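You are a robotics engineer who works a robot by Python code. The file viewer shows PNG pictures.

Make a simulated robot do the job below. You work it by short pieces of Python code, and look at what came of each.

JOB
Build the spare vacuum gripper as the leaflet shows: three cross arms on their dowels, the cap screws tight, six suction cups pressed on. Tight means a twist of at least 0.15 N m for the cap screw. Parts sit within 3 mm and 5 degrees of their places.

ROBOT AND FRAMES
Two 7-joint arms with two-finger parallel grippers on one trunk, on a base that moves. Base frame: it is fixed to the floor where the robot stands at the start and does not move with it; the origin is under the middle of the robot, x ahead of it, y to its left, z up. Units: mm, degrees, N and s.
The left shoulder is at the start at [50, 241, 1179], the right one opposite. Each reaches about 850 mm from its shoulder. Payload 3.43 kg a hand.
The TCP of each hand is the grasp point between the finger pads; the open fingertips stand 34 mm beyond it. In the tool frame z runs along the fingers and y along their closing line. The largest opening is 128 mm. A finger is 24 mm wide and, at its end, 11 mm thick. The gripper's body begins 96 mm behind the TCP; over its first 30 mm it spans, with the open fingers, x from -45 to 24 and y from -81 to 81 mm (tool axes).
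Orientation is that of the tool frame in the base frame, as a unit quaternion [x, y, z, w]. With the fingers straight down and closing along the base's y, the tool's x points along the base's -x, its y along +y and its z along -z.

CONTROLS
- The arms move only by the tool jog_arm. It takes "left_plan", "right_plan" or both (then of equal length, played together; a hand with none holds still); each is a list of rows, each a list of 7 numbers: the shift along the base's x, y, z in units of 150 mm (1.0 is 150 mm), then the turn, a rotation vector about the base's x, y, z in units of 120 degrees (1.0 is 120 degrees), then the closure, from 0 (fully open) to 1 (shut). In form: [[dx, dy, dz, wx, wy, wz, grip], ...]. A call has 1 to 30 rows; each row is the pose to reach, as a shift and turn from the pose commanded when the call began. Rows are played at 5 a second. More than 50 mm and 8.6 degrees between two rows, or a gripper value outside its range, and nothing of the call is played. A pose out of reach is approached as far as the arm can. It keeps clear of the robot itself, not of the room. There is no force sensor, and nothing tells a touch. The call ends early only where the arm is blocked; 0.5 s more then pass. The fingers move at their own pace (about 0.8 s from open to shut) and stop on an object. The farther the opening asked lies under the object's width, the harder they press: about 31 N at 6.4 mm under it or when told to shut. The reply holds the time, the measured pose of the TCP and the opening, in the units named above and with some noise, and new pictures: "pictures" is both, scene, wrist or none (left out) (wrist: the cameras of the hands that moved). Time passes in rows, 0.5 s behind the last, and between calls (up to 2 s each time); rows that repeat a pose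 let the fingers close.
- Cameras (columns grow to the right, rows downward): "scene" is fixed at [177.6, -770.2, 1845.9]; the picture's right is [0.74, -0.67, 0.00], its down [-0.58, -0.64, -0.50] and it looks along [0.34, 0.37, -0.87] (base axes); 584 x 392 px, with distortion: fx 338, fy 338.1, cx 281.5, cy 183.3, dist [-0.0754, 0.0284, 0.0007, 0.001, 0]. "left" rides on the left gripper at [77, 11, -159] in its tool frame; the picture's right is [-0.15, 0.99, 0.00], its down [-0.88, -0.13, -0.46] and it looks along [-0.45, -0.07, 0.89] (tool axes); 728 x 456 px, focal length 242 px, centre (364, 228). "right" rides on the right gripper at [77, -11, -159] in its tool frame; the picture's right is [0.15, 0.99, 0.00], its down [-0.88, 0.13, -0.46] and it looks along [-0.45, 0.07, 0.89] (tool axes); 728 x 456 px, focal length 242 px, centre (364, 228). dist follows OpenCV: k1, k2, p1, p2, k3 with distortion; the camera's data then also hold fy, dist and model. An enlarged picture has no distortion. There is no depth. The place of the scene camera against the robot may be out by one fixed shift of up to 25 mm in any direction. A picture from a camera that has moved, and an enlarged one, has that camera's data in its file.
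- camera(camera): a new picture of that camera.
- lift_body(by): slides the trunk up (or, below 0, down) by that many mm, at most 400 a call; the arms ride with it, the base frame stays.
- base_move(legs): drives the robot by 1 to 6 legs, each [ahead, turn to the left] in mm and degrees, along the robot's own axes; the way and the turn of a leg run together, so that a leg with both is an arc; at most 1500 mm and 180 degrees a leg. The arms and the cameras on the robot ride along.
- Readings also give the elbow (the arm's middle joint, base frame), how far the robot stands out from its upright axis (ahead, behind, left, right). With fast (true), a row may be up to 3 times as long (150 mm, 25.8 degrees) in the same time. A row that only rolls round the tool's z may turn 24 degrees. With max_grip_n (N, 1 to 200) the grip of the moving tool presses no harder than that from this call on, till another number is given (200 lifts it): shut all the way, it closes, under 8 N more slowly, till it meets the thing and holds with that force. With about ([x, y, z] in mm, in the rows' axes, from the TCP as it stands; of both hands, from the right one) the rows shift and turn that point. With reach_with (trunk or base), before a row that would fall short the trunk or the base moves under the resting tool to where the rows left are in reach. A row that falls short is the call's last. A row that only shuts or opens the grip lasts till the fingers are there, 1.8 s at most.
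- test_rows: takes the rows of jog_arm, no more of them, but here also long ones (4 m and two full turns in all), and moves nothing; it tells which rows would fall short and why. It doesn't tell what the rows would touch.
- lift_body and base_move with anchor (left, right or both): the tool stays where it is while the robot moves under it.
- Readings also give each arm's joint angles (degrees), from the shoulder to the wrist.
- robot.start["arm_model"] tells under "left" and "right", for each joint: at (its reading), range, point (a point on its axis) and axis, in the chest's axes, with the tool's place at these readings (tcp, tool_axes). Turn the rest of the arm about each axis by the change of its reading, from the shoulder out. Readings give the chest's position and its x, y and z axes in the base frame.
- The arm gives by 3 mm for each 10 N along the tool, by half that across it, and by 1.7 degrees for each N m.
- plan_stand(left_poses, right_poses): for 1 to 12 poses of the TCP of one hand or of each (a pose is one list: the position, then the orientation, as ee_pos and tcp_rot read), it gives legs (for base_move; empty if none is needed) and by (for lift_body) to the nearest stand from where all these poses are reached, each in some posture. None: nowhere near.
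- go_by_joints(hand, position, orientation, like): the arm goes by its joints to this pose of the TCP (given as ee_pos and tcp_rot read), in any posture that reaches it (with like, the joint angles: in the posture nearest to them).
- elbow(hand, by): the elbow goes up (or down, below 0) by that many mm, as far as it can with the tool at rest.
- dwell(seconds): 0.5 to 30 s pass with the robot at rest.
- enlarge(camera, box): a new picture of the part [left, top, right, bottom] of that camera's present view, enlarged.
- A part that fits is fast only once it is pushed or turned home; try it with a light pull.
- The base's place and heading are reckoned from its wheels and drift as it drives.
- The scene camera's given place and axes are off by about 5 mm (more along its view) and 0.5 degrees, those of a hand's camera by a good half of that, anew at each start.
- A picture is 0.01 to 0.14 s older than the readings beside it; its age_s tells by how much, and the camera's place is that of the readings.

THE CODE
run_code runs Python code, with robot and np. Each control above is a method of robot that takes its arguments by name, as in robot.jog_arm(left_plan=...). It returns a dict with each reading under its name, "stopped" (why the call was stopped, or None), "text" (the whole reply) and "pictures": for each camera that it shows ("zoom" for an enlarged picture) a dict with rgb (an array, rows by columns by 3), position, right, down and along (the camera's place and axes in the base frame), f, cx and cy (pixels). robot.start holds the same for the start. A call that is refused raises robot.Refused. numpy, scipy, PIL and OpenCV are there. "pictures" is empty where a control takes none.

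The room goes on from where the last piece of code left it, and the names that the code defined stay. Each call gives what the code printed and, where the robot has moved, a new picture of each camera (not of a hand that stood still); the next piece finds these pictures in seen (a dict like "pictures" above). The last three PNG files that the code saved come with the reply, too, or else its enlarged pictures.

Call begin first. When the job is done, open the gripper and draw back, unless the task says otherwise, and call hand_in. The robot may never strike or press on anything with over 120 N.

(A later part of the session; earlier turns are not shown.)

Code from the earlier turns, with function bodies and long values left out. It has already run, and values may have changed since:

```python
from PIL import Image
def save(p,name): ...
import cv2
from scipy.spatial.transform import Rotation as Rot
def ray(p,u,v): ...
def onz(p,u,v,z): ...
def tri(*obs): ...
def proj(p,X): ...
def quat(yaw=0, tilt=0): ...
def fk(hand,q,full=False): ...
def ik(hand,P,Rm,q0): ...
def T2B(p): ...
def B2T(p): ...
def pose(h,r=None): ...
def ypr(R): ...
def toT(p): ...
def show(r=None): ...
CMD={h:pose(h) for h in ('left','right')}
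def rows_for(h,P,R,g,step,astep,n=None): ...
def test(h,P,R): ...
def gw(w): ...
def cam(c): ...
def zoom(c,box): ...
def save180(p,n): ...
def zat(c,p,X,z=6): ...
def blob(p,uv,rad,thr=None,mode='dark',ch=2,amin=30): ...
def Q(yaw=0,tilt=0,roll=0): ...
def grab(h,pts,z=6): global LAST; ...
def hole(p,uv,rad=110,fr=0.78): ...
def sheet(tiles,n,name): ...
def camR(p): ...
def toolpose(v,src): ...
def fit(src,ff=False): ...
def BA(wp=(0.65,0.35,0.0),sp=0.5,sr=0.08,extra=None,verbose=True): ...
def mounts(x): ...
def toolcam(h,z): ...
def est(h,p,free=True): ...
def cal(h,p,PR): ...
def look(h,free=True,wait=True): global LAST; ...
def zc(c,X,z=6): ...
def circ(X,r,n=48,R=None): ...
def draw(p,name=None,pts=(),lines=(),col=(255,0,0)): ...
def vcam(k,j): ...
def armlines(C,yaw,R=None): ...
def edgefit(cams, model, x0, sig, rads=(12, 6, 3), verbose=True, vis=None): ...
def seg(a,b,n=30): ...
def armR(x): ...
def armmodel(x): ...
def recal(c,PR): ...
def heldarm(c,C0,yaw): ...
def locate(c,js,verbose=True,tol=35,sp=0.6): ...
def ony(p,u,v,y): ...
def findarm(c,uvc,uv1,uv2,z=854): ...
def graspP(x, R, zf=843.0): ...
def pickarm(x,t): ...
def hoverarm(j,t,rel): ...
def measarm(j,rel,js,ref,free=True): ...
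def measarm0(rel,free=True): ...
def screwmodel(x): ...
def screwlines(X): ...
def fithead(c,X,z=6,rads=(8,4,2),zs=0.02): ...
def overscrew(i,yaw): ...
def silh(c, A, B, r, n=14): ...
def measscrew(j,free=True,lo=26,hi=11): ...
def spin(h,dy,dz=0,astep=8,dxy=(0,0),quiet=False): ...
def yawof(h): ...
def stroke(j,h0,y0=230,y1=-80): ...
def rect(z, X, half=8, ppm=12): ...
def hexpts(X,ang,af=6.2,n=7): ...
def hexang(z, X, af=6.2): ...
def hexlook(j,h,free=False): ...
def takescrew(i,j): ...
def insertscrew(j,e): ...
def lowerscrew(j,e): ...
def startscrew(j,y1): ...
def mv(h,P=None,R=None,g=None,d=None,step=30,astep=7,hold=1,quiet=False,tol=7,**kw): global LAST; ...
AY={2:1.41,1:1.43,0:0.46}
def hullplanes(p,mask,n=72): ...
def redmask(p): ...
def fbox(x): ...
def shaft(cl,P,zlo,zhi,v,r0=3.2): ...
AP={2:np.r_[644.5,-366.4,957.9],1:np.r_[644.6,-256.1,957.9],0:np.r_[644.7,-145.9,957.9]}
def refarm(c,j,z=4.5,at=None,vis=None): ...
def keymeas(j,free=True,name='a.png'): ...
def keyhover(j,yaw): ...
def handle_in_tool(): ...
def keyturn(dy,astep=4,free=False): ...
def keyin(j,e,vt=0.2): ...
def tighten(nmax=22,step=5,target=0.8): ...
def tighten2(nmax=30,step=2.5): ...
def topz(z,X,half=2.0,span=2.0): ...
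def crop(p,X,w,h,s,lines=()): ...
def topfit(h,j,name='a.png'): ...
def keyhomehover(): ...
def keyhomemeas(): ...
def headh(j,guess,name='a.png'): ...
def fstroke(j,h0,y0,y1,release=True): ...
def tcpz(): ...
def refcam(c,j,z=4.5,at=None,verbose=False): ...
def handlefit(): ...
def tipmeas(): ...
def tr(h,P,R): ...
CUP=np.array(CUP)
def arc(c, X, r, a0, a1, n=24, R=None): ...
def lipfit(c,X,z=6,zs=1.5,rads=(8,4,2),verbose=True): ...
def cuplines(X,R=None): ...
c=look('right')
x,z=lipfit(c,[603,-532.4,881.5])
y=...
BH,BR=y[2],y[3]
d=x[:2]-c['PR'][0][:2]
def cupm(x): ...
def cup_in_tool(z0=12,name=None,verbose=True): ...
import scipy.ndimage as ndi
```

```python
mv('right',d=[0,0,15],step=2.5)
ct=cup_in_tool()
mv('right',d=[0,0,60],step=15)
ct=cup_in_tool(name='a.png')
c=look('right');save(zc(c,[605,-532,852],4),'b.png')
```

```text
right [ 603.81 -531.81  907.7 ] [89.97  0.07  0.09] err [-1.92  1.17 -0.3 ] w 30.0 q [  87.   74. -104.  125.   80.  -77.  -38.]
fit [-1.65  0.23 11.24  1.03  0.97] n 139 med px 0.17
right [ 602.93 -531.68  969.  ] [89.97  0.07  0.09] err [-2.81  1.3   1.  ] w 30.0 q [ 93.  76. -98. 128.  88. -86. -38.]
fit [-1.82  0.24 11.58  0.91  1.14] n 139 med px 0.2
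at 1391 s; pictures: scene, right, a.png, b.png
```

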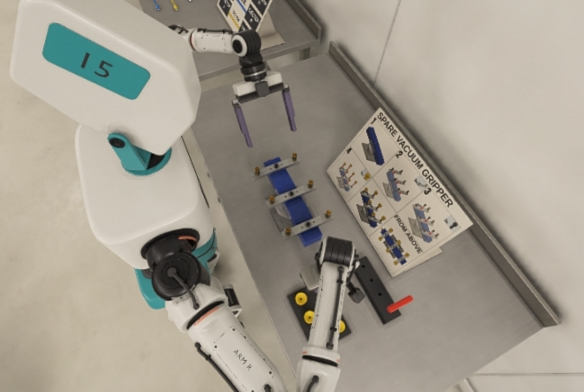

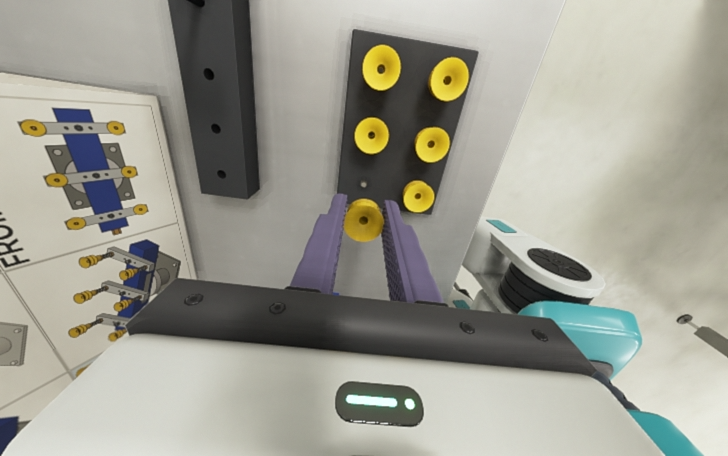

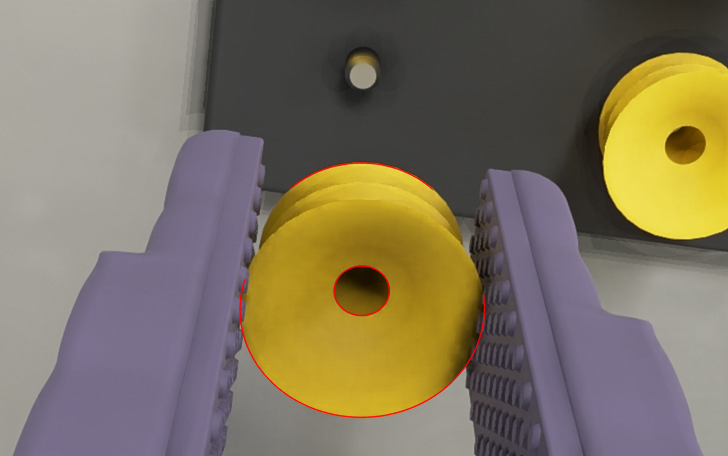

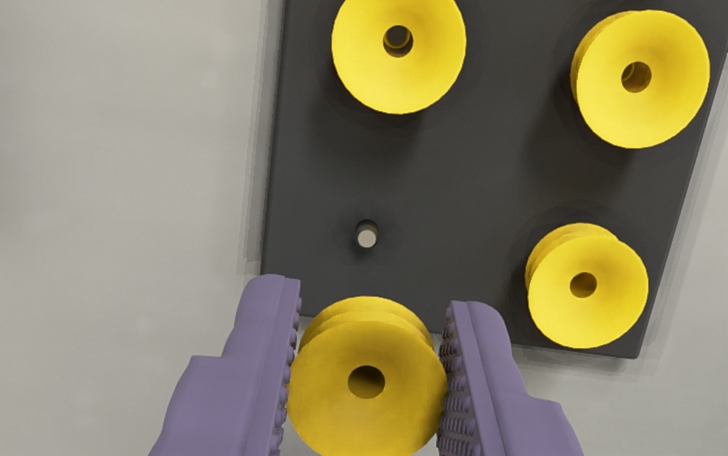

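```python
def nip(j,s):
    return AP[j]+Rot.from_euler('z',AY[j],degrees=True).apply([64.5*s,0,36.0])
def cupB(ct): return ct[:3]+Rot.from_euler('xy',ct[3:5],degrees=True).apply([0,0,30])
CB=cupB(ct);print(CB)
N=nip(2,1);R=Q(90)
mv('right',[605,-532,1085],R,quiet=True)
mv('left',[N[0],N[1]+150,1062],Q(-90,45))
mv('right',N+[0,0,45]-R.apply(CB),R)
cr=look('right');cl=look('left',wait=False)
zr=zc(cr,N,6);zl=zc(cl,N+[0,0,15],6)
draw(zr,'a.png',lines=[circ(N,3.5),circ(N-[0,0,8],7.5)]);Image.fromarray(draw(zl,lines=[circ(N,3.5),circ(N-[0,0,8],7.5)])[::-1,::-1]).save('b.png')
```

```text
[-1.22 -0.24 41.57]
left [ 708.94 -213.45 1061.9 ] [-90.31  44.66  -0.14] err [-0.04  1.36 -0.1 ] w 127.7 q [ 69.  36. -62. 104.  98. -69. -30.]
right [ 705.7 -362.1 1080.9] [89.81  0.09 -0.07] err [-3.04  3.93  0.43] w 30.0 q [103.  36. -90. 101. 102. -95. -25.]
at 1397 s; pictures: scene, right, left, a.png, b.png
```

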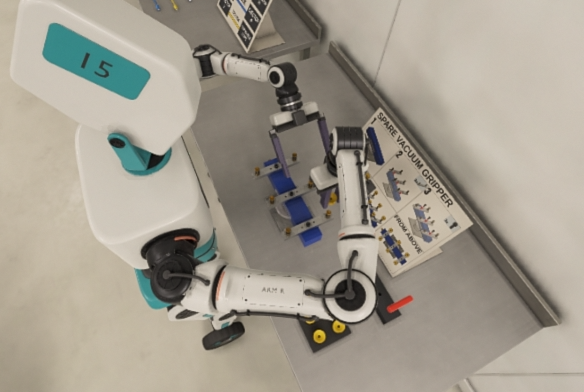

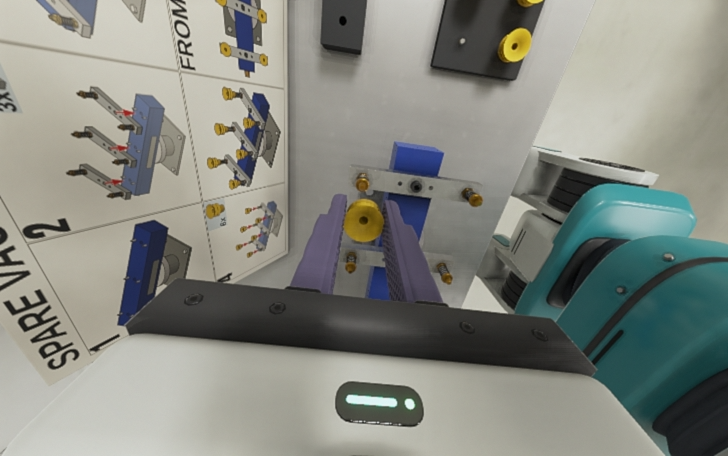

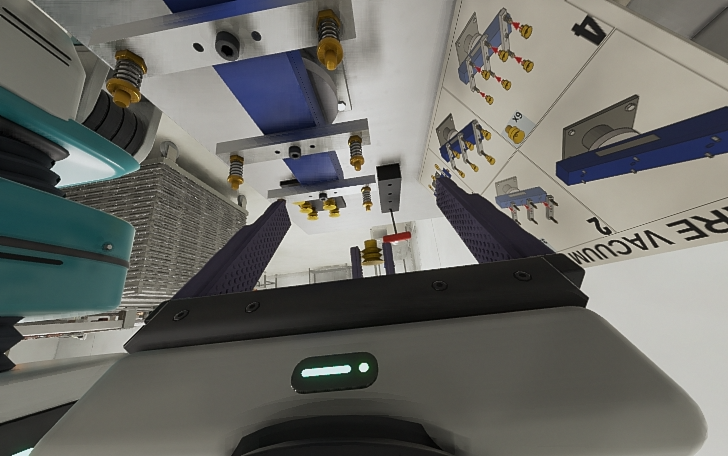

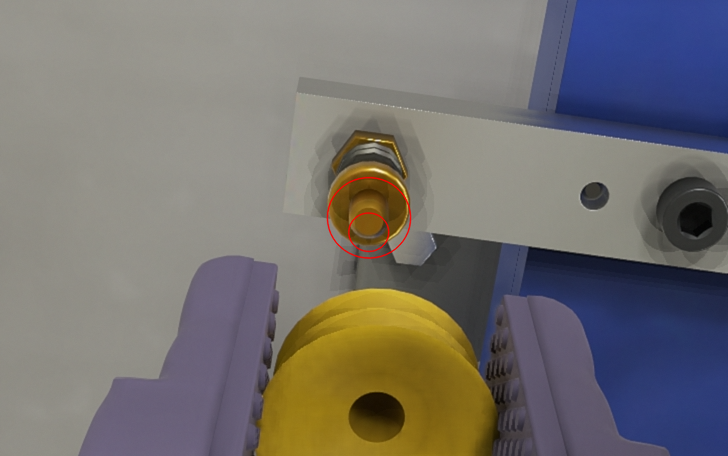

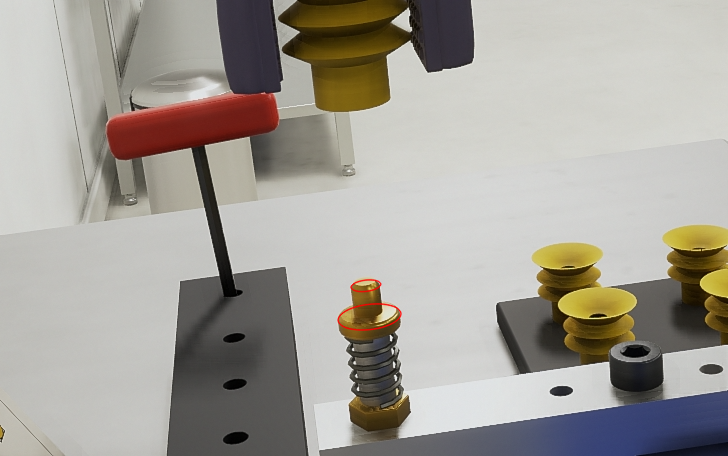

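```python
def refarm2(c,j,s,zf,vis=None,sig=(1.5,1.5,.7,.3,.1,.1)):
    zz=zc(c,AP[j]+[22*s,0,0],zf)
    x=edgefit([zz],lambda x:armmodel(x)[1:],np.r_[AP[j],AY[j],0,0],np.array(sig),rads=(12,8,4,2),verbose=True,vis=vis)
    d=x[:3]-AP[j];return recal(c,(c['PR'][0]-d,c['PR'][1])),d,draw(zz,lines=armmodel(x)[1:])
cr2,dr,i1=refarm2(cr,2,1,5);cl2,dl,i2=refarm2(cl,2,1,6);print(dr,dl)
sheet([i1,i2[::-1,::-1]],1,'a.png')
zr=zc(cr2,N,6);zl=zc(cl2,N+[0,0,15],6)
def nl(X): return [circ(X,2.4),circ(X-[0,0,1.2],3.5),circ(X-[0,0,8],7.3),circ(X-[0,0,12],7.3)]
sheet([crop(zr,N,100,100,6),crop(zr,N,100,100,6,nl(N)),crop(zl,N-[0,0,5],100,100,6)[::-1,::-1],crop(zl,N-[0,0,5],100,100,6,nl(N))[::-1,::-1]],2,'b.png')
```

```text
fit [ 645.09 -367.1   957.95    0.24    0.      0.  ] n 132 med px 0.26
fit [ 644.87 -366.64  958.49    0.67   -0.01   -0.  ] n 138 med px 0.25
[ 0.59 -0.7   0.05] [ 0.37 -0.24  0.59]
at 1397 s; pictures: a.png, b.png
```

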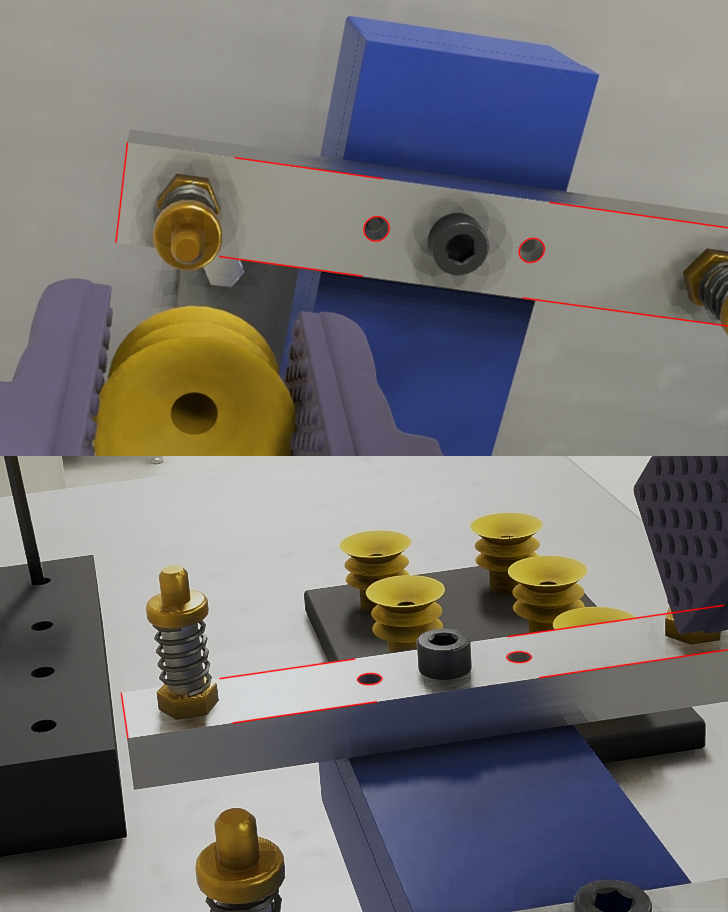

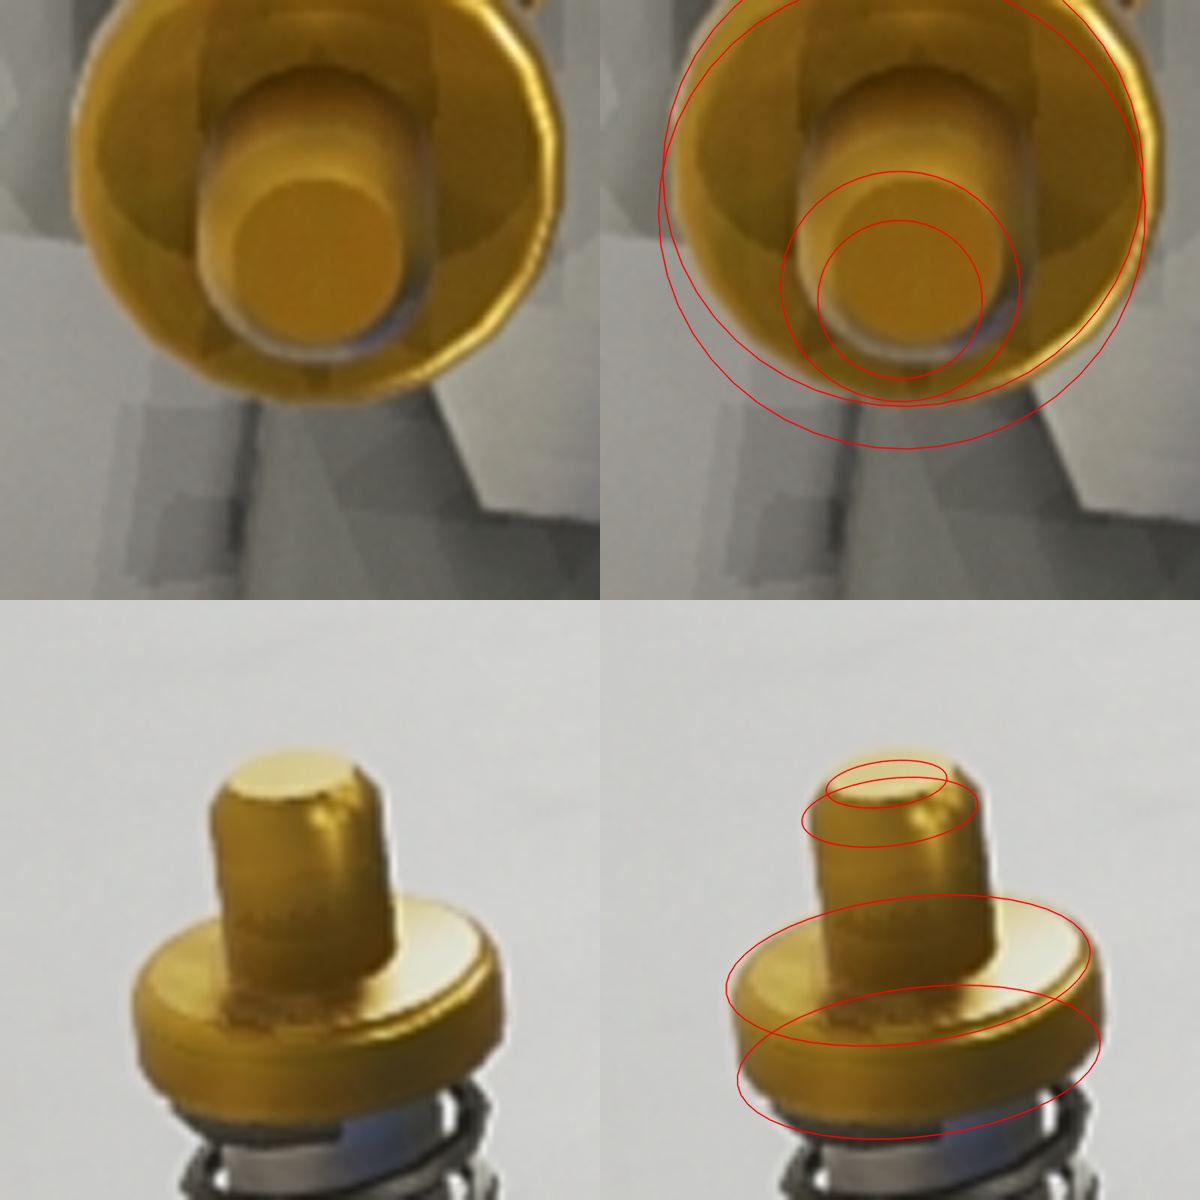

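```python
AY[2]=0.3
def nip(j,s):
    return AP[j]+Rot.from_euler('z',AY[j],degrees=True).apply([64.0*s,0,36.0])
NP={}
def nipfit(j,s,name='a.png'):
    cr=look('right');cl=look('left',wait=False)
    zz=zc(cr,AP[j]+[22*s,0,0],5)
    x=edgefit([zz],lambda x:armmodel(x)[1:],np.r_[AP[j],AY[j],0,0],np.array([1.5,1.5,.7,1,.1,.1]),rads=(12,8,4,2));AY[j]=x[3];d=x[:3]-AP[j]
    cr=recal(cr,(cr['PR'][0]-d,cr['PR'][1]));N=nip(j,s);zr=zc(cr,N,6)
    m=lambda y:[circ([y[0],y[1],N[2]],2.5,30),arc(zr,[y[0],y[1],N[2]-9],7.45,80,280,40)]
    y=edgefit([zr],m,N[:2],np.array([1.5,1.5]),rads=(6,4,2));NP[j,s]=np.r_[y,N[2]];print('dr',d,'nipple - nominal',NP[j,s]-N)
    return crop(zr,N,120,120,4,m(y))
def cupmeas(j,s,free=True,name='a.png',ctfit=True):
    global CB,CT
    N=NP[j,s];cr=look('right',free=free);cl=look('left',wait=False)
    if ctfit: CT=cup_in_tool(z0=CT[2],verbose=False);CB=cupB(CT)
    zz=zc(cr,AP[j]+[22*s,0,0],4.5)
    vis=lambda ci,mi,X:np.abs(X[:,0]-N[0])>30
    x=edgefit([zz],lambda x:armmodel(x)[1:],np.r_[AP[j],AY[j],0,0],np.array([1.5,1.5,.7,.1,.05,.05]),rads=(10,6,3,2),vis=vis,verbose=False);dr=x[:3]-AP[j]
    B=cr['PR'][0]-dr+cr['PR'][1].apply(CB)
    zl=zc(cl,N+[0,0,4],6)
    mc=lambda y:[arc(zl,[y[0],N[1],y[1]-12],7.3,-70,70,30)]+silh(zl,[y[0],N[1],y[1]-9.3],[y[0],N[1],y[1]-11.3],7.5,8)
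    y=edgefit([zl],mc,np.array([N[0]+DL[0],N[2]+DL[1]]),np.array([2,1.]),rads=(7,4,2),verbose=False)
    mn=lambda w:[arc(zl,[w[0],B[1],w[1]],8.5,-80,80,30)]+silh(zl,[w[0],B[1],w[1]+1],[w[0],B[1],w[1]+7],8.55,12)
    w=edgefit([zl],mn,np.array([B[0]+y[0]-N[0],B[2]+y[1]-N[2]]),np.array([2,2.]),rads=(8,4,2),verbose=False)
    print('cup in tool',CT,'dr',dr,'| right: B-N',B-N,'| left: du,dz',(w-y).round(2),'dl',(y-N[[0,2]]).round(2),'tcp',cr['PR'][0],ypr(cr['PR'][1]))
    C=[y[0],N[1],(y[1]+w[1])/2]
    sheet([crop(zl,C,200,240,3)[::-1,::-1],crop(zl,C,200,240,3,mc(y)+mn(w))[::-1,::-1]],2,name)
    return np.array([w[0]-y[0],B[1]-N[1],w[1]-y[1]]),B-N
DL=[0.3,0.6];CT=ct
i=nipfit(2,1);Image.fromarray(i).save('b.png')
e,er=cupmeas(2,1)
mv('right',d=[-e[0],-e[1],14-er[2]],step=10,quiet=True)
mv('right',d=[0,0,-10],step=3,quiet=True)
e,er=cupmeas(2,1,name='c.png')
```

```text
fit [ 645.06 -367.1   957.96    0.23    0.      0.  ] n 133 med px 0.26
fit [ 708.64 -366.14] n 71 med px 0.16
dr [ 0.56 -0.7   0.06] nipple - nominal [0.14 0.01 0.  ]
cup in tool [-1.67  0.31 11.4   1.3   0.61] dr [ 0.54 -0.64 -0.07] | right: B-N [-1.63  4.66 45.49] | left: du,dz [-1.91 45.45] dl [0.5  0.57] tcp [ 707.17 -363.52 1080.7 ] [89.95  0.07 -0.01]
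cup in tool [-1.69  0.31 11.42  1.48  0.67] dr [-0.18 -0.09  0.02] | right: B-N [ 1.55 -1.23  4.23] | left: du,dz [1.06 4.44] dl [0.51 0.58] tcp [ 709.56 -368.86 1039.55] [89.97  0.1   0.01]
at 1401 s; pictures: scene, right, b.png, a.png, c.png
```

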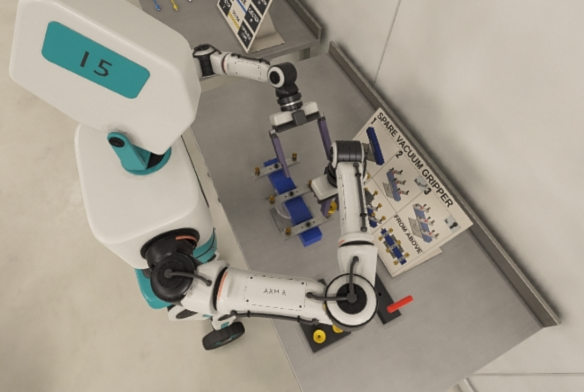

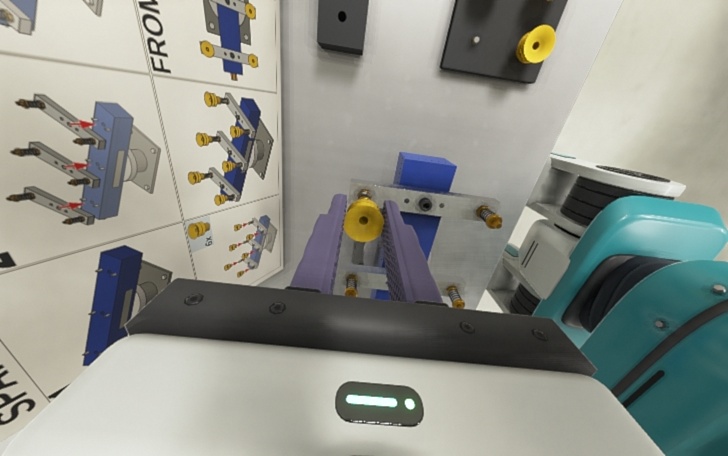

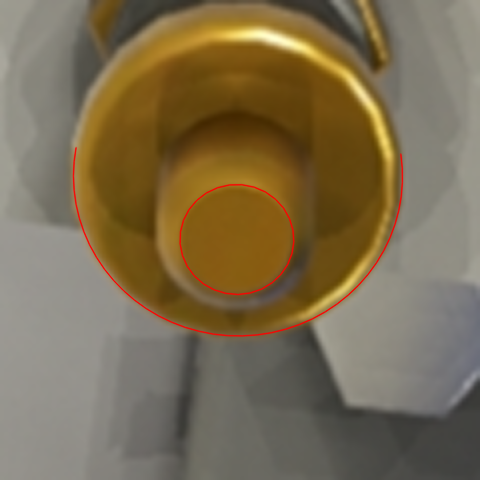

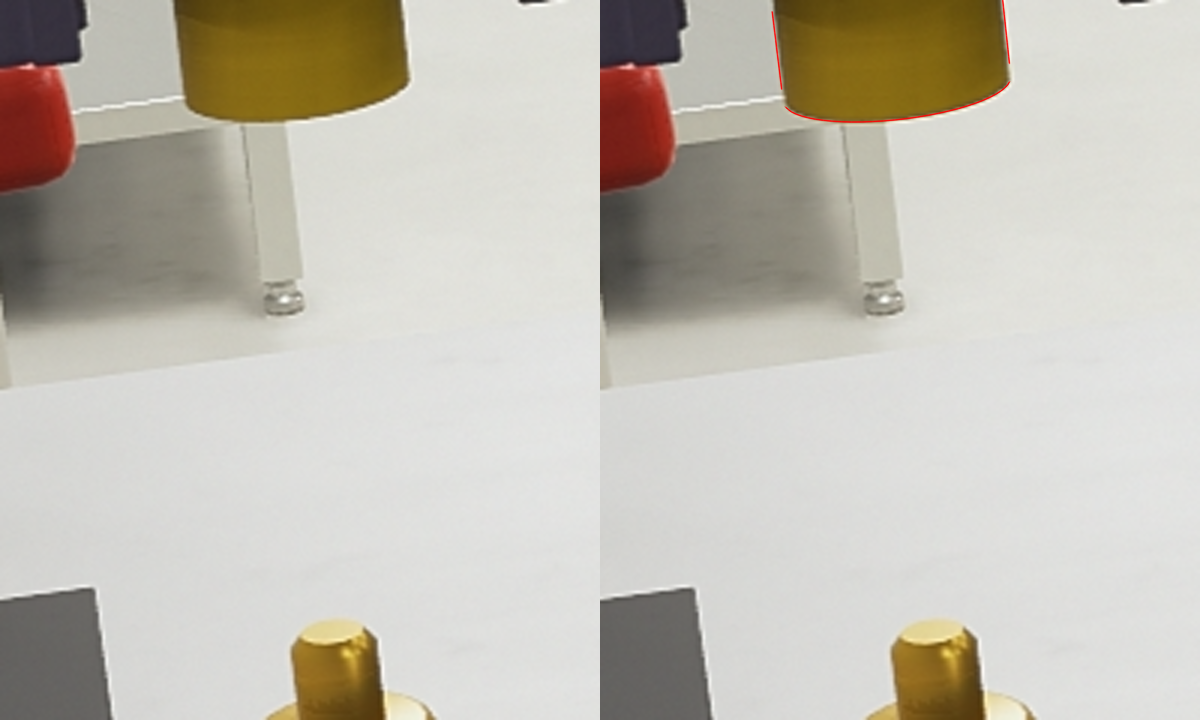

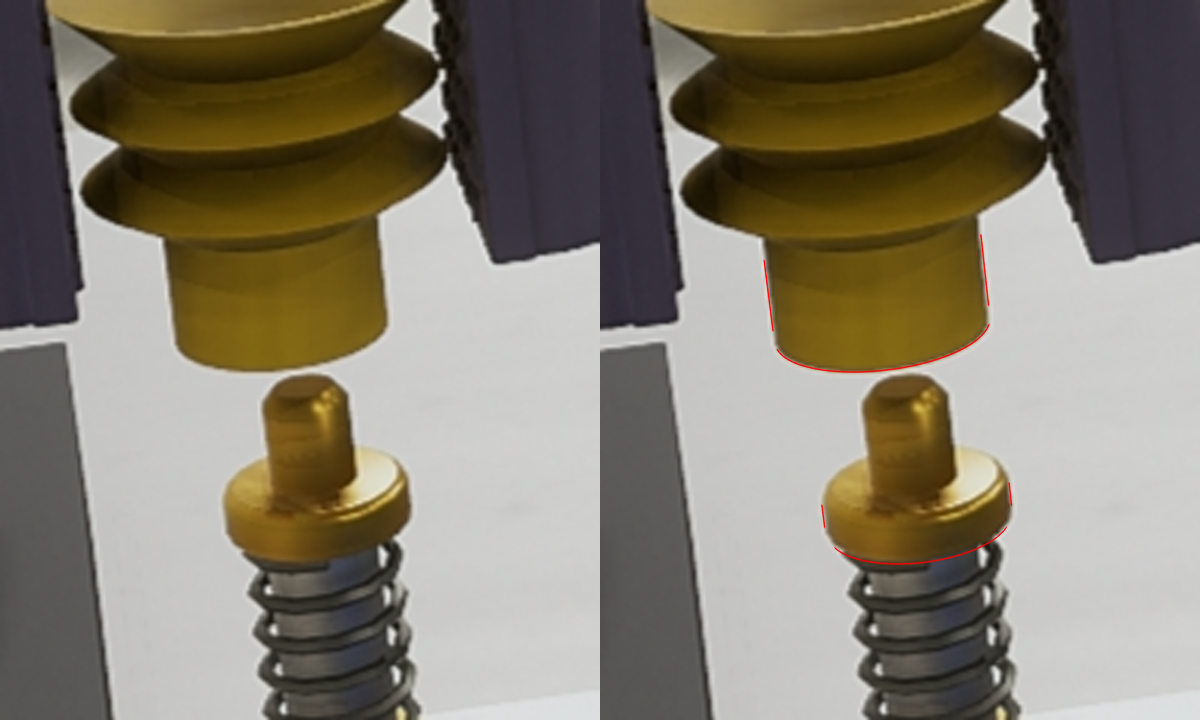

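```python
def cupalign(j,s,e,zt=2.0,tol=0.45,n=4):
    for it in range(n):
        if abs(e[0])<tol and abs(e[1])<tol+.05 and e[2]<zt+1.5: break
        mv('right',d=[-e[0]*.85,-e[1]*.85,zt-e[2]],step=2,quiet=True);e,er=cupmeas(j,s)
    return e
e=cupalign(2,1,e);print(e)
```

```text
cup in tool [-1.68  0.32 11.42  1.52  0.65] dr [ 0.23 -1.06 -0.03] | right: B-N [1.03 0.1  1.69] | left: du,dz [0.56 2.13] dl [0.52 0.53] tcp [ 709.43 -368.49 1036.97] [89.96  0.08  0.02]
cup in tool [-1.66  0.32 11.39  1.58  0.63] dr [ 0.56 -0.   -0.01] | right: B-N [0.17 0.47 1.86] | left: du,dz [-0.34  2.13] dl [0.52 0.55] tcp [ 708.87 -367.08 1037.12] [89.96  0.1   0.02]
[-0.34  0.47  2.13]
at 1403 s; pictures: scene, a.png
```

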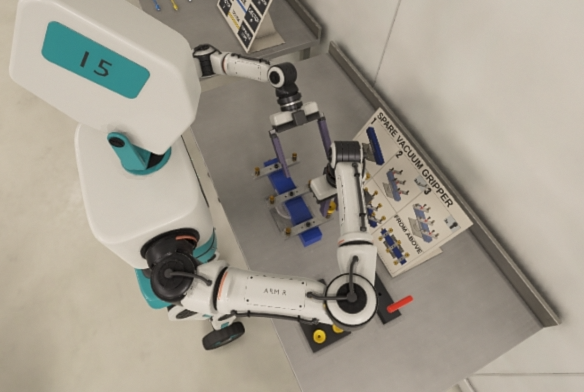

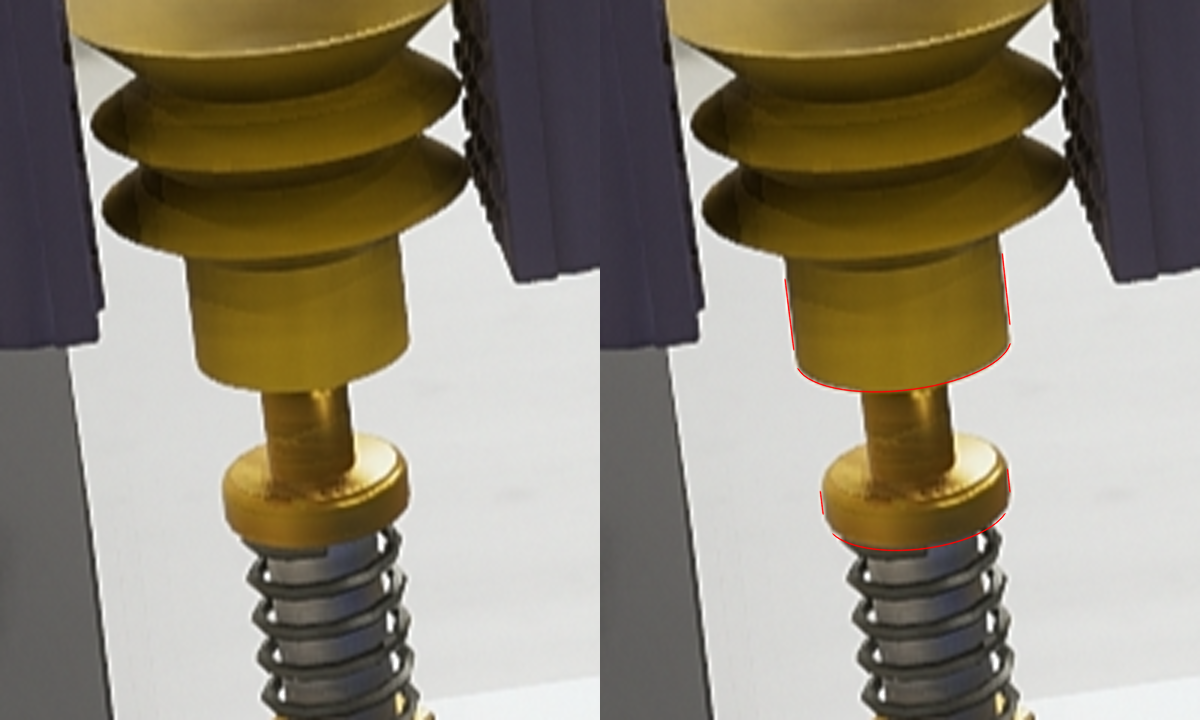

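```python
z00=CMD['right'][0][2]-e[2]
def push(j,s,depth,name='a.png',step=0.8):
    P=CMD['right'][0].copy();P[2]=z00-depth
    mv('right',P,step=step,quiet=True,tol=16);e,er=cupmeas(j,s,free=False,name=name);print('   cmd depth',depth,'cup depth',(-e[2]).round(2),'give',(depth+e[2]).round(2));return e
e=push(2,1,3,'a.png')
if e[2]<-1.5: e=push(2,1,6,'b.png')
```

```text
cup in tool [-1.67  0.32 11.39  1.63  0.68] dr [0.26 0.11 0.01] | right: B-N [ 0.35 -0.37 -3.23] | left: du,dz [-0.21 -3.17] dl [0.52 0.61] tcp [ 708.72 -367.79 1032.04] [89.94  0.1  -0.01]
   cmd depth 3 cup depth 3.17 give -0.17
cup in tool [-1.69  0.33 11.41  1.64  0.77] dr [0.3  0.88 0.03] | right: B-N [ 0.41 -0.38 -5.87] | left: du,dz [-0.22 -5.76] dl [0.53 0.5 ] tcp [ 708.85 -367.02 1029.45] [89.96  0.13  0.05]
   cmd depth 6 cup depth 5.76 give 0.24
at 1407 s; pictures: scene, right, a.png, b.png
```

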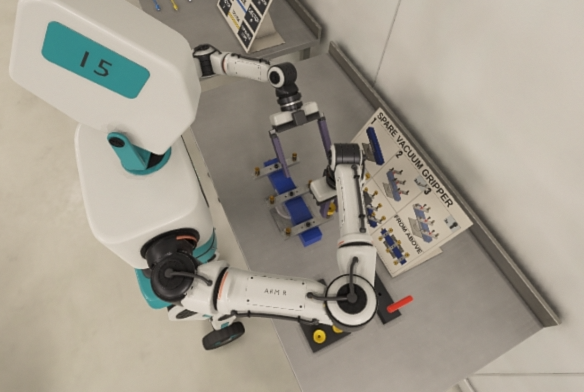

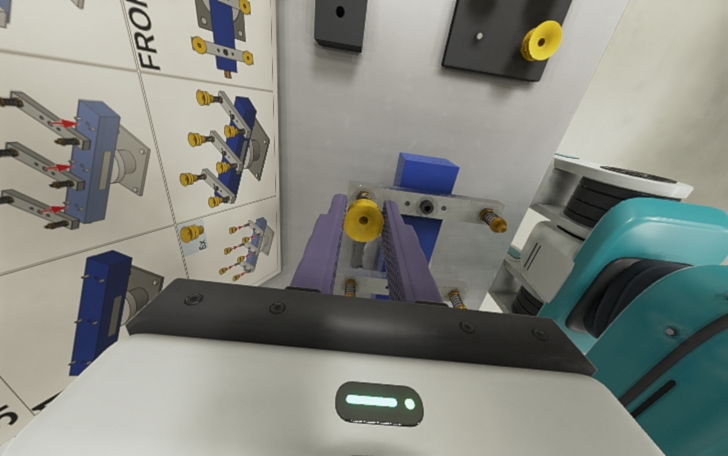

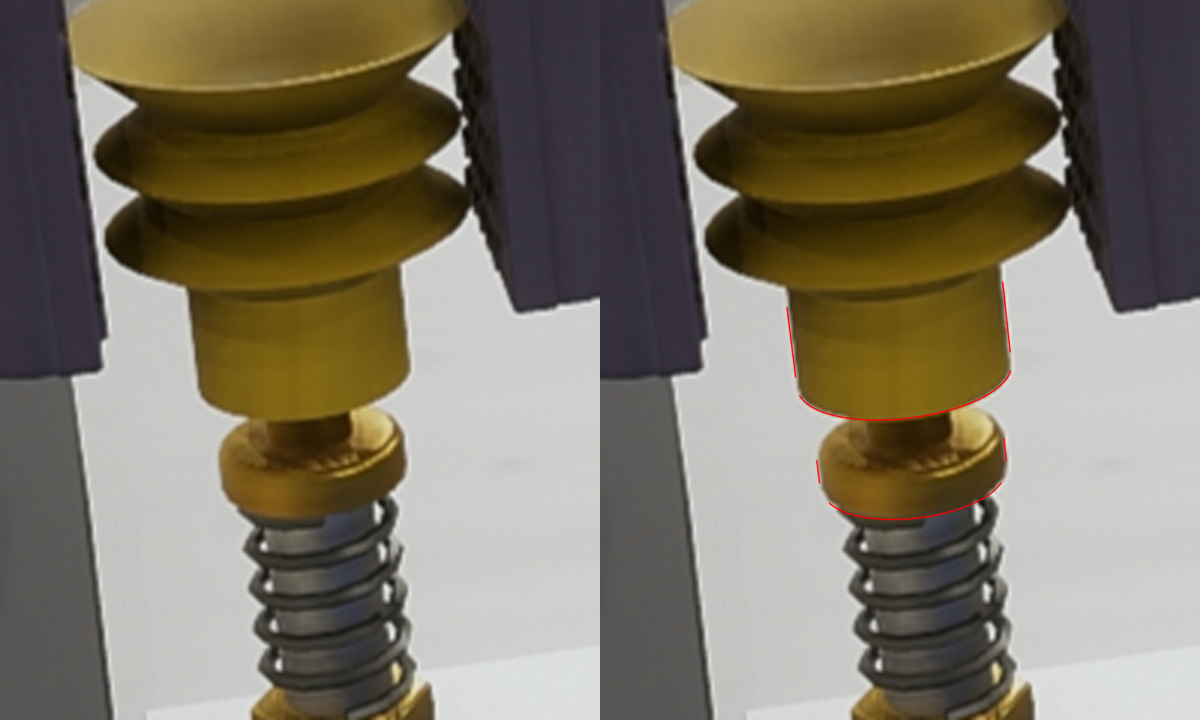

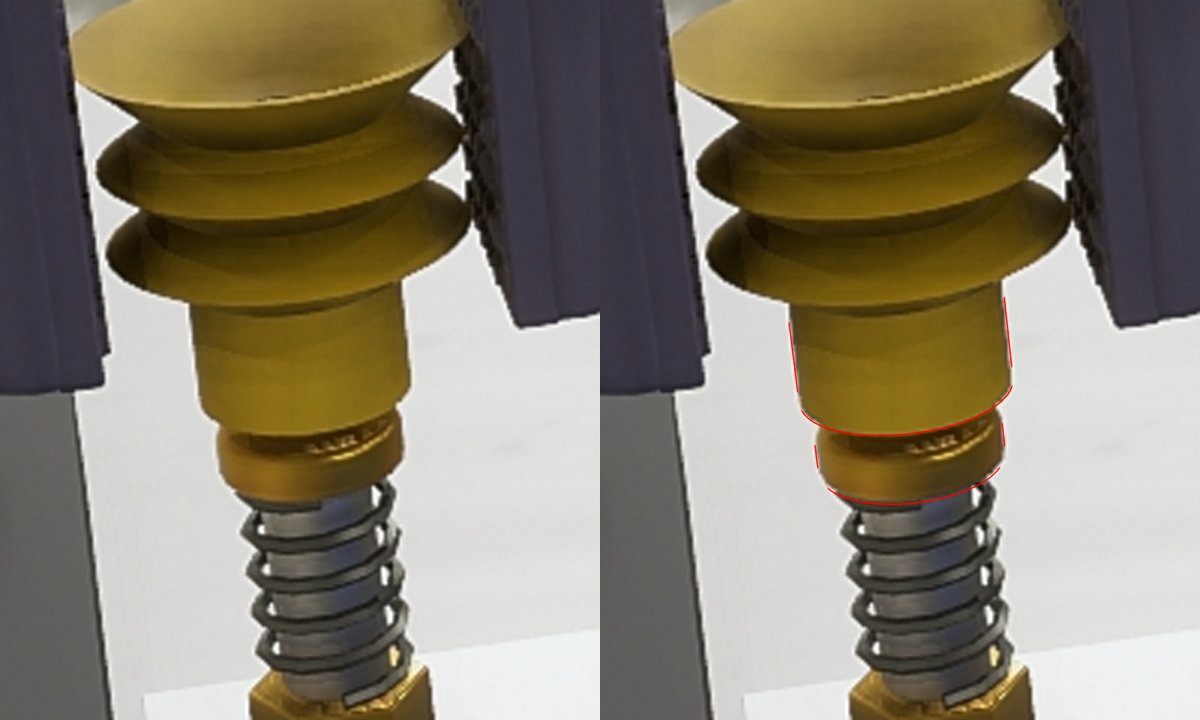

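```python
for d,nm in ((8,'a.png'),(10,'a.png'),(12,'b.png'),(14,'c.png')):
    e=push(2,1,d,nm)
```

```text
cup in tool [-1.67  0.31 11.39  1.49  0.28] dr [ 0.52 -0.11 -0.  ] | right: B-N [ 0.41 -0.01 -8.02] | left: du,dz [-0.07 -8.07] dl [0.58 0.83] tcp [ 709.26 -367.96 1027.24] [89.91  0.25  0.22]
   cmd depth 8 cup depth 8.07 give -0.07
cup in tool [-1.69  0.31 11.42  1.35  0.3 ] dr [ 0.48 -0.16  0.01] | right: B-N [ 0.43 -0.04 -8.05] | left: du,dz [-0.04 -7.59] dl [0.69 0.7 ] tcp [ 709.33 -368.   1027.26] [89.91  0.18  0.26]
   cmd depth 10 cup depth 7.59 give 2.41
cup in tool [-1.69  0.32 11.41  1.53  0.29] dr [ 0.45 -0.15 -0.01] | right: B-N [ 0.5  -0.02 -8.04] | left: du,dz [-0.02 -7.85] dl [0.64 0.99] tcp [ 709.22 -367.94 1027.25] [89.9   0.14  0.17]
   cmd depth 12 cup depth 7.85 give 4.15
cup in tool [-1.71  0.31 11.45  1.42  0.33] dr [0.15 0.54 0.16] | right: B-N [ 0.69 -0.21 -7.38] | left: du,dz [-0.04 -8.01] dl [0.74 1.01] tcp [ 709.15 -367.47 1028.11] [89.94  0.17  0.14]
   cmd depth 14 cup depth 8.01 give 5.99
at 1412 s; pictures: scene, a.png, b.png, c.png
```

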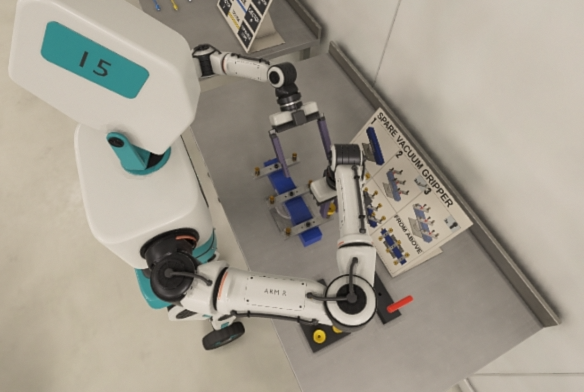

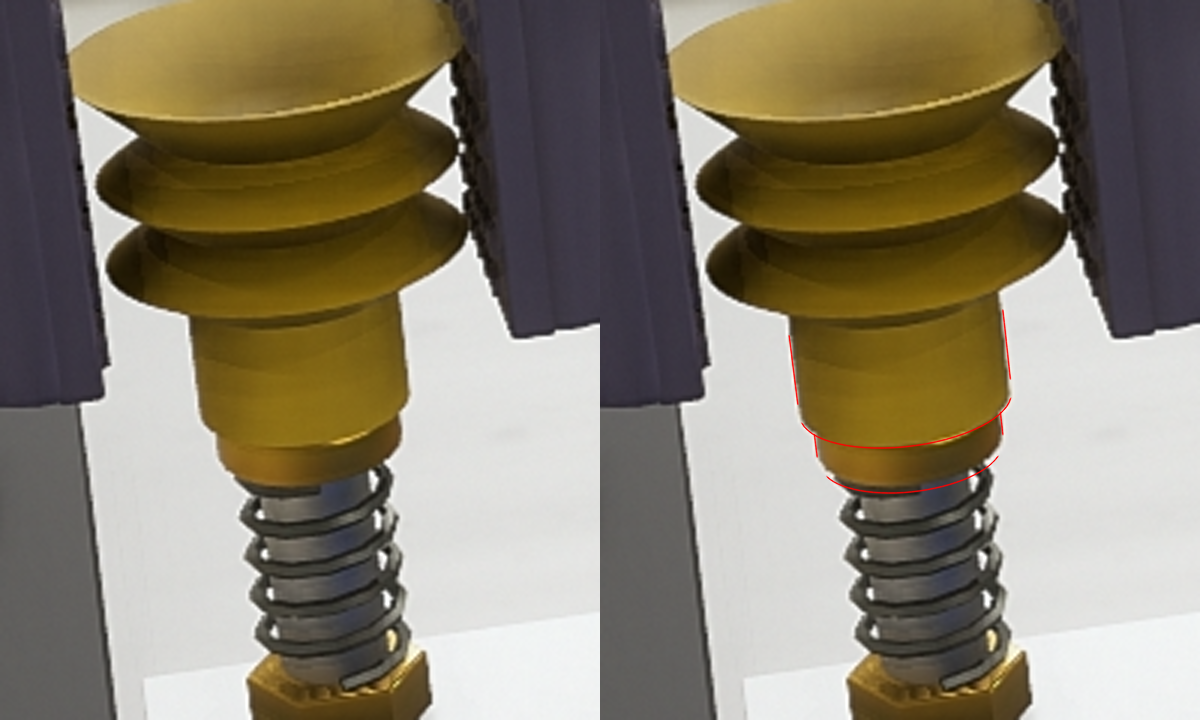

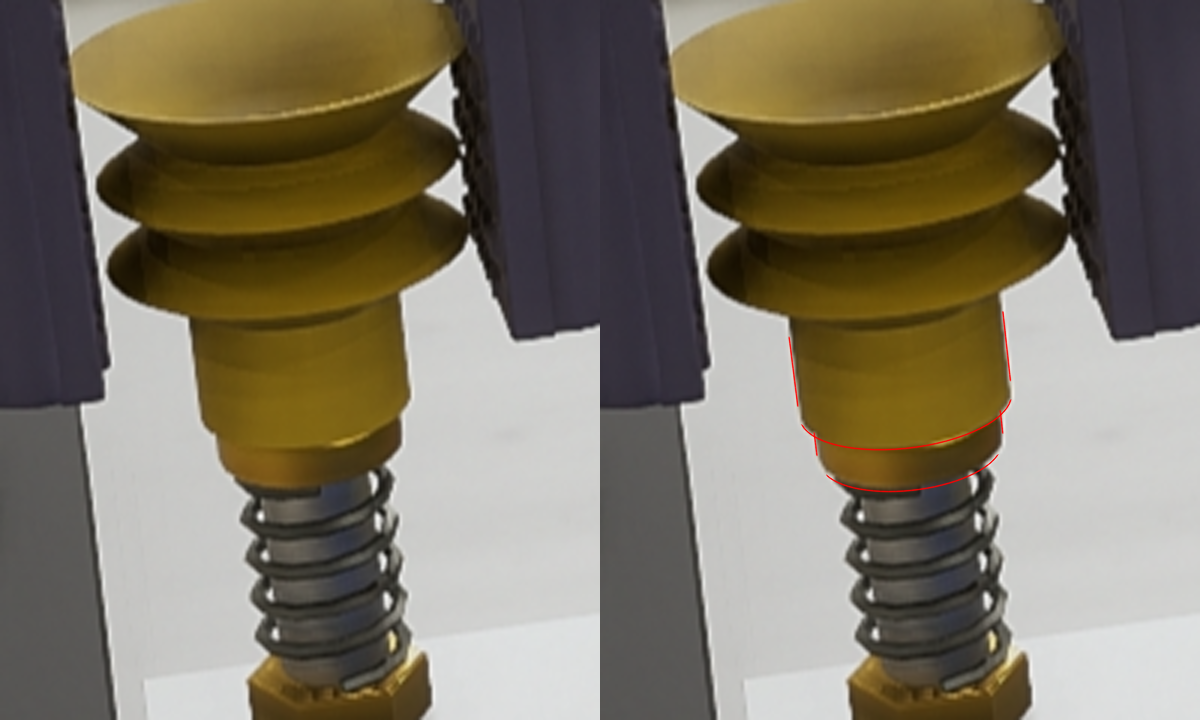

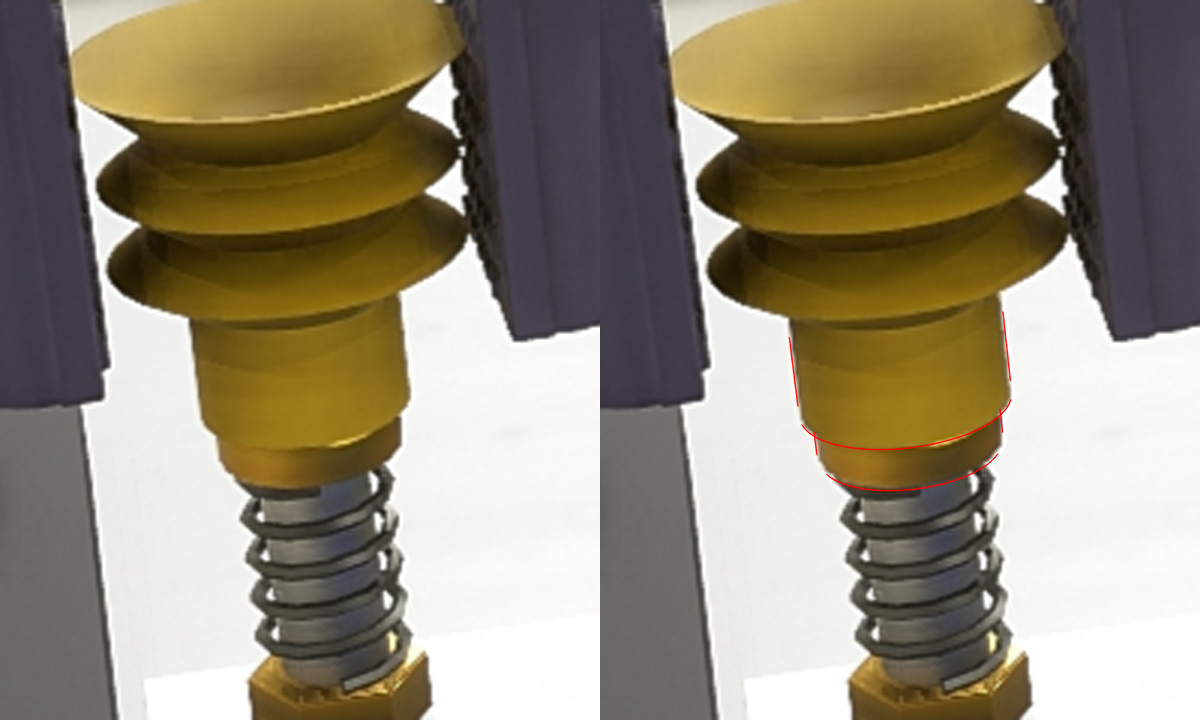

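```python
e=push(2,1,8,'a.png');e=push(2,1,6.3,'b.png')
```

```text
cup in tool [-1.72  0.32 11.43  1.27  0.28] dr [ 0.54 -0.05 -0.02] | right: B-N [ 0.35 -0.06 -8.13] | left: du,dz [-0.02 -7.88] dl [0.6  0.84] tcp [ 709.36 -367.97 1027.16] [89.93  0.2   0.25]
   cmd depth 8 cup depth 7.88 give 0.12
cup in tool [-1.73  0.31 11.42  1.2   0.28] dr [ 0.52 -0.09 -0.04] | right: B-N [ 0.35 -0.1  -8.14] | left: du,dz [-0.07 -7.84] dl [0.61 0.82] tcp [ 709.39 -368.01 1027.14] [89.93  0.13  0.3 ]
   cmd depth 6.3 cup depth 7.84 give -1.54
at 1416 s; pictures: scene, a.png, b.png
```

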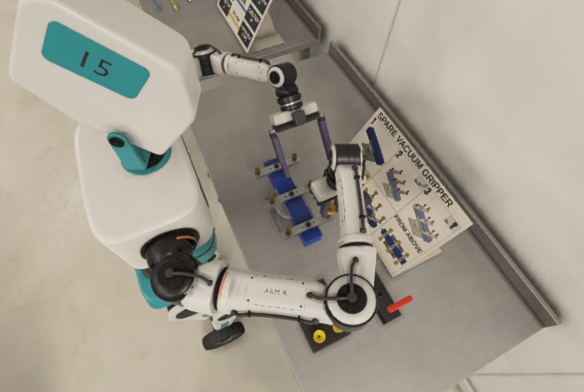

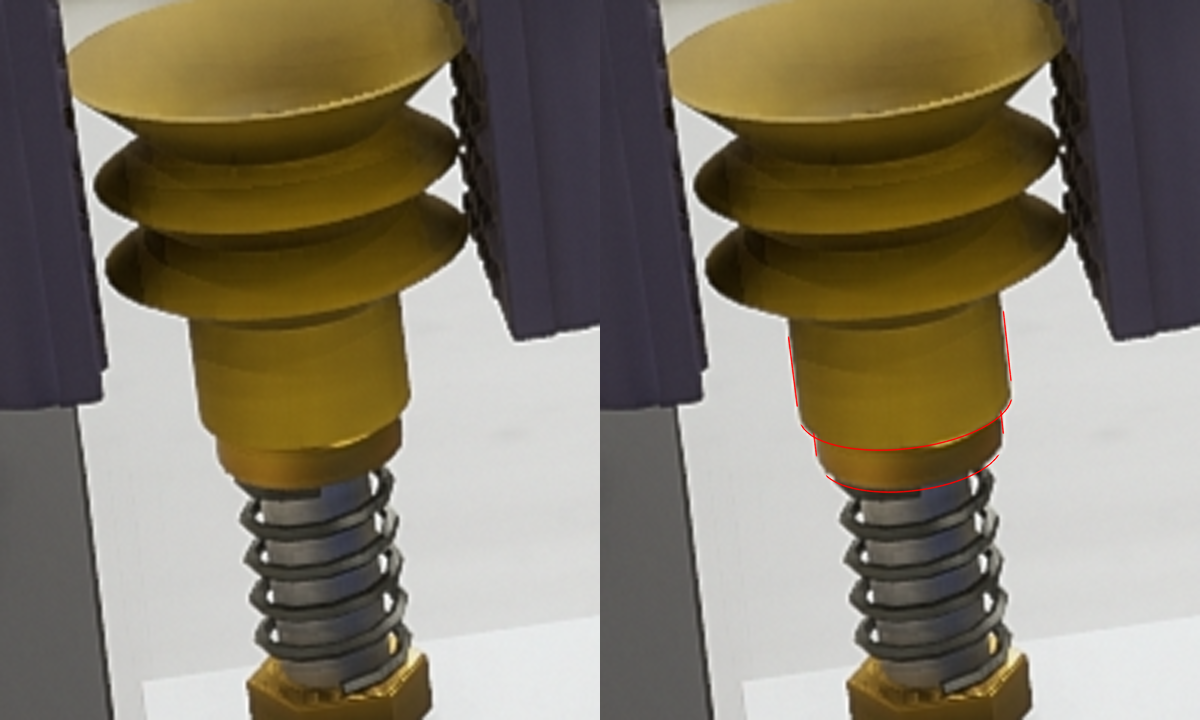

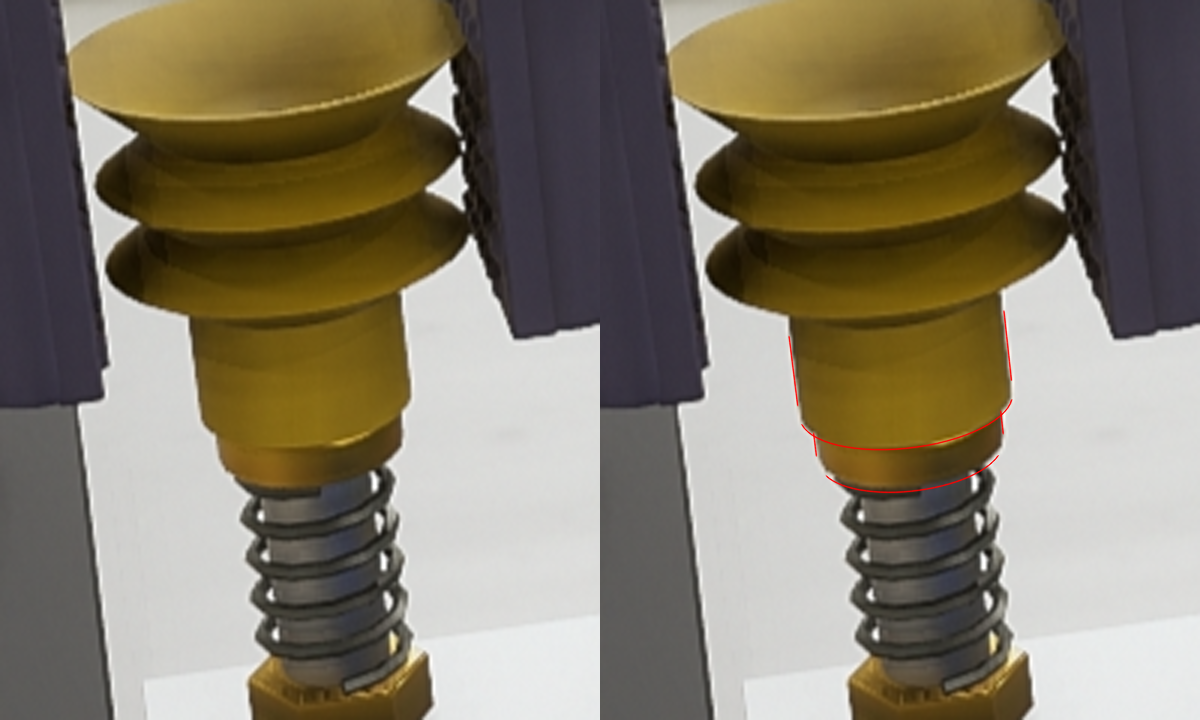

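```python
e=push(2,1,5.2,'a.png')
e=push(2,1,12,'b.png');e=push(2,1,8.5,'b.png')
mv('right',g=gw(44),hold=4)
mv('right',d=[0,0,45],step=8)
cl=look('left');zl=zc(cl,NP[2,1]+[0,0,4],6);Image.fromarray(crop(zl,NP[2,1]+[0,0,2],300,300,2,cuplines(NP[2,1]+[0.6,0,22.6]))[::-1,::-1]).save('c.png')
```

```text
cup in tool [-1.75  0.32 11.45  1.36  0.33] dr [0.15 0.35 0.01] | right: B-N [ 0.78 -0.14 -5.08] | left: du,dz [ 0.41 -4.37] dl [0.1  0.32] tcp [ 709.18 -367.61 1030.26] [89.93  0.14  0.01]
   cmd depth 5.2 cup depth 4.37 give 0.83
cup in tool [-1.74  0.32 11.45  1.32  0.3 ] dr [-0.45  0.39  0.15] | right: B-N [ 0.58 -0.46 -7.83] | left: du,dz [-0.09 -8.22] dl [0.75 0.62] tcp [ 708.36 -367.85 1027.65] [89.98  0.07 -0.04]
   cmd depth 12 cup depth 8.22 give 3.78
cup in tool [-1.75  0.31 11.47  1.32  0.31] dr [-0.48  0.39  0.14] | right: B-N [ 0.59 -0.4  -7.85] | left: du,dz [-0.05 -8.2 ] dl [0.62 0.64] tcp [ 708.4  -367.82 1027.66] [89.98  0.11  0.04]
   cmd depth 8.5 cup depth 8.2 give 0.3
right [ 709.07 -366.26 1026.6 ] [89.97  0.16  0.03] err [-0.2   3.48  0.81] w 44.4 q [ 98.  38. -93. 103.  96. -90. -25.]
right [ 708.02 -367.86 1070.4 ] [89.97  0.16  0.03] err [-1.25  1.87 -0.39] w 44.4 q [103.  37. -92. 101. 102. -94. -26.]
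at 1425 s; pictures: scene, right, a.png, b.png, c.png
```

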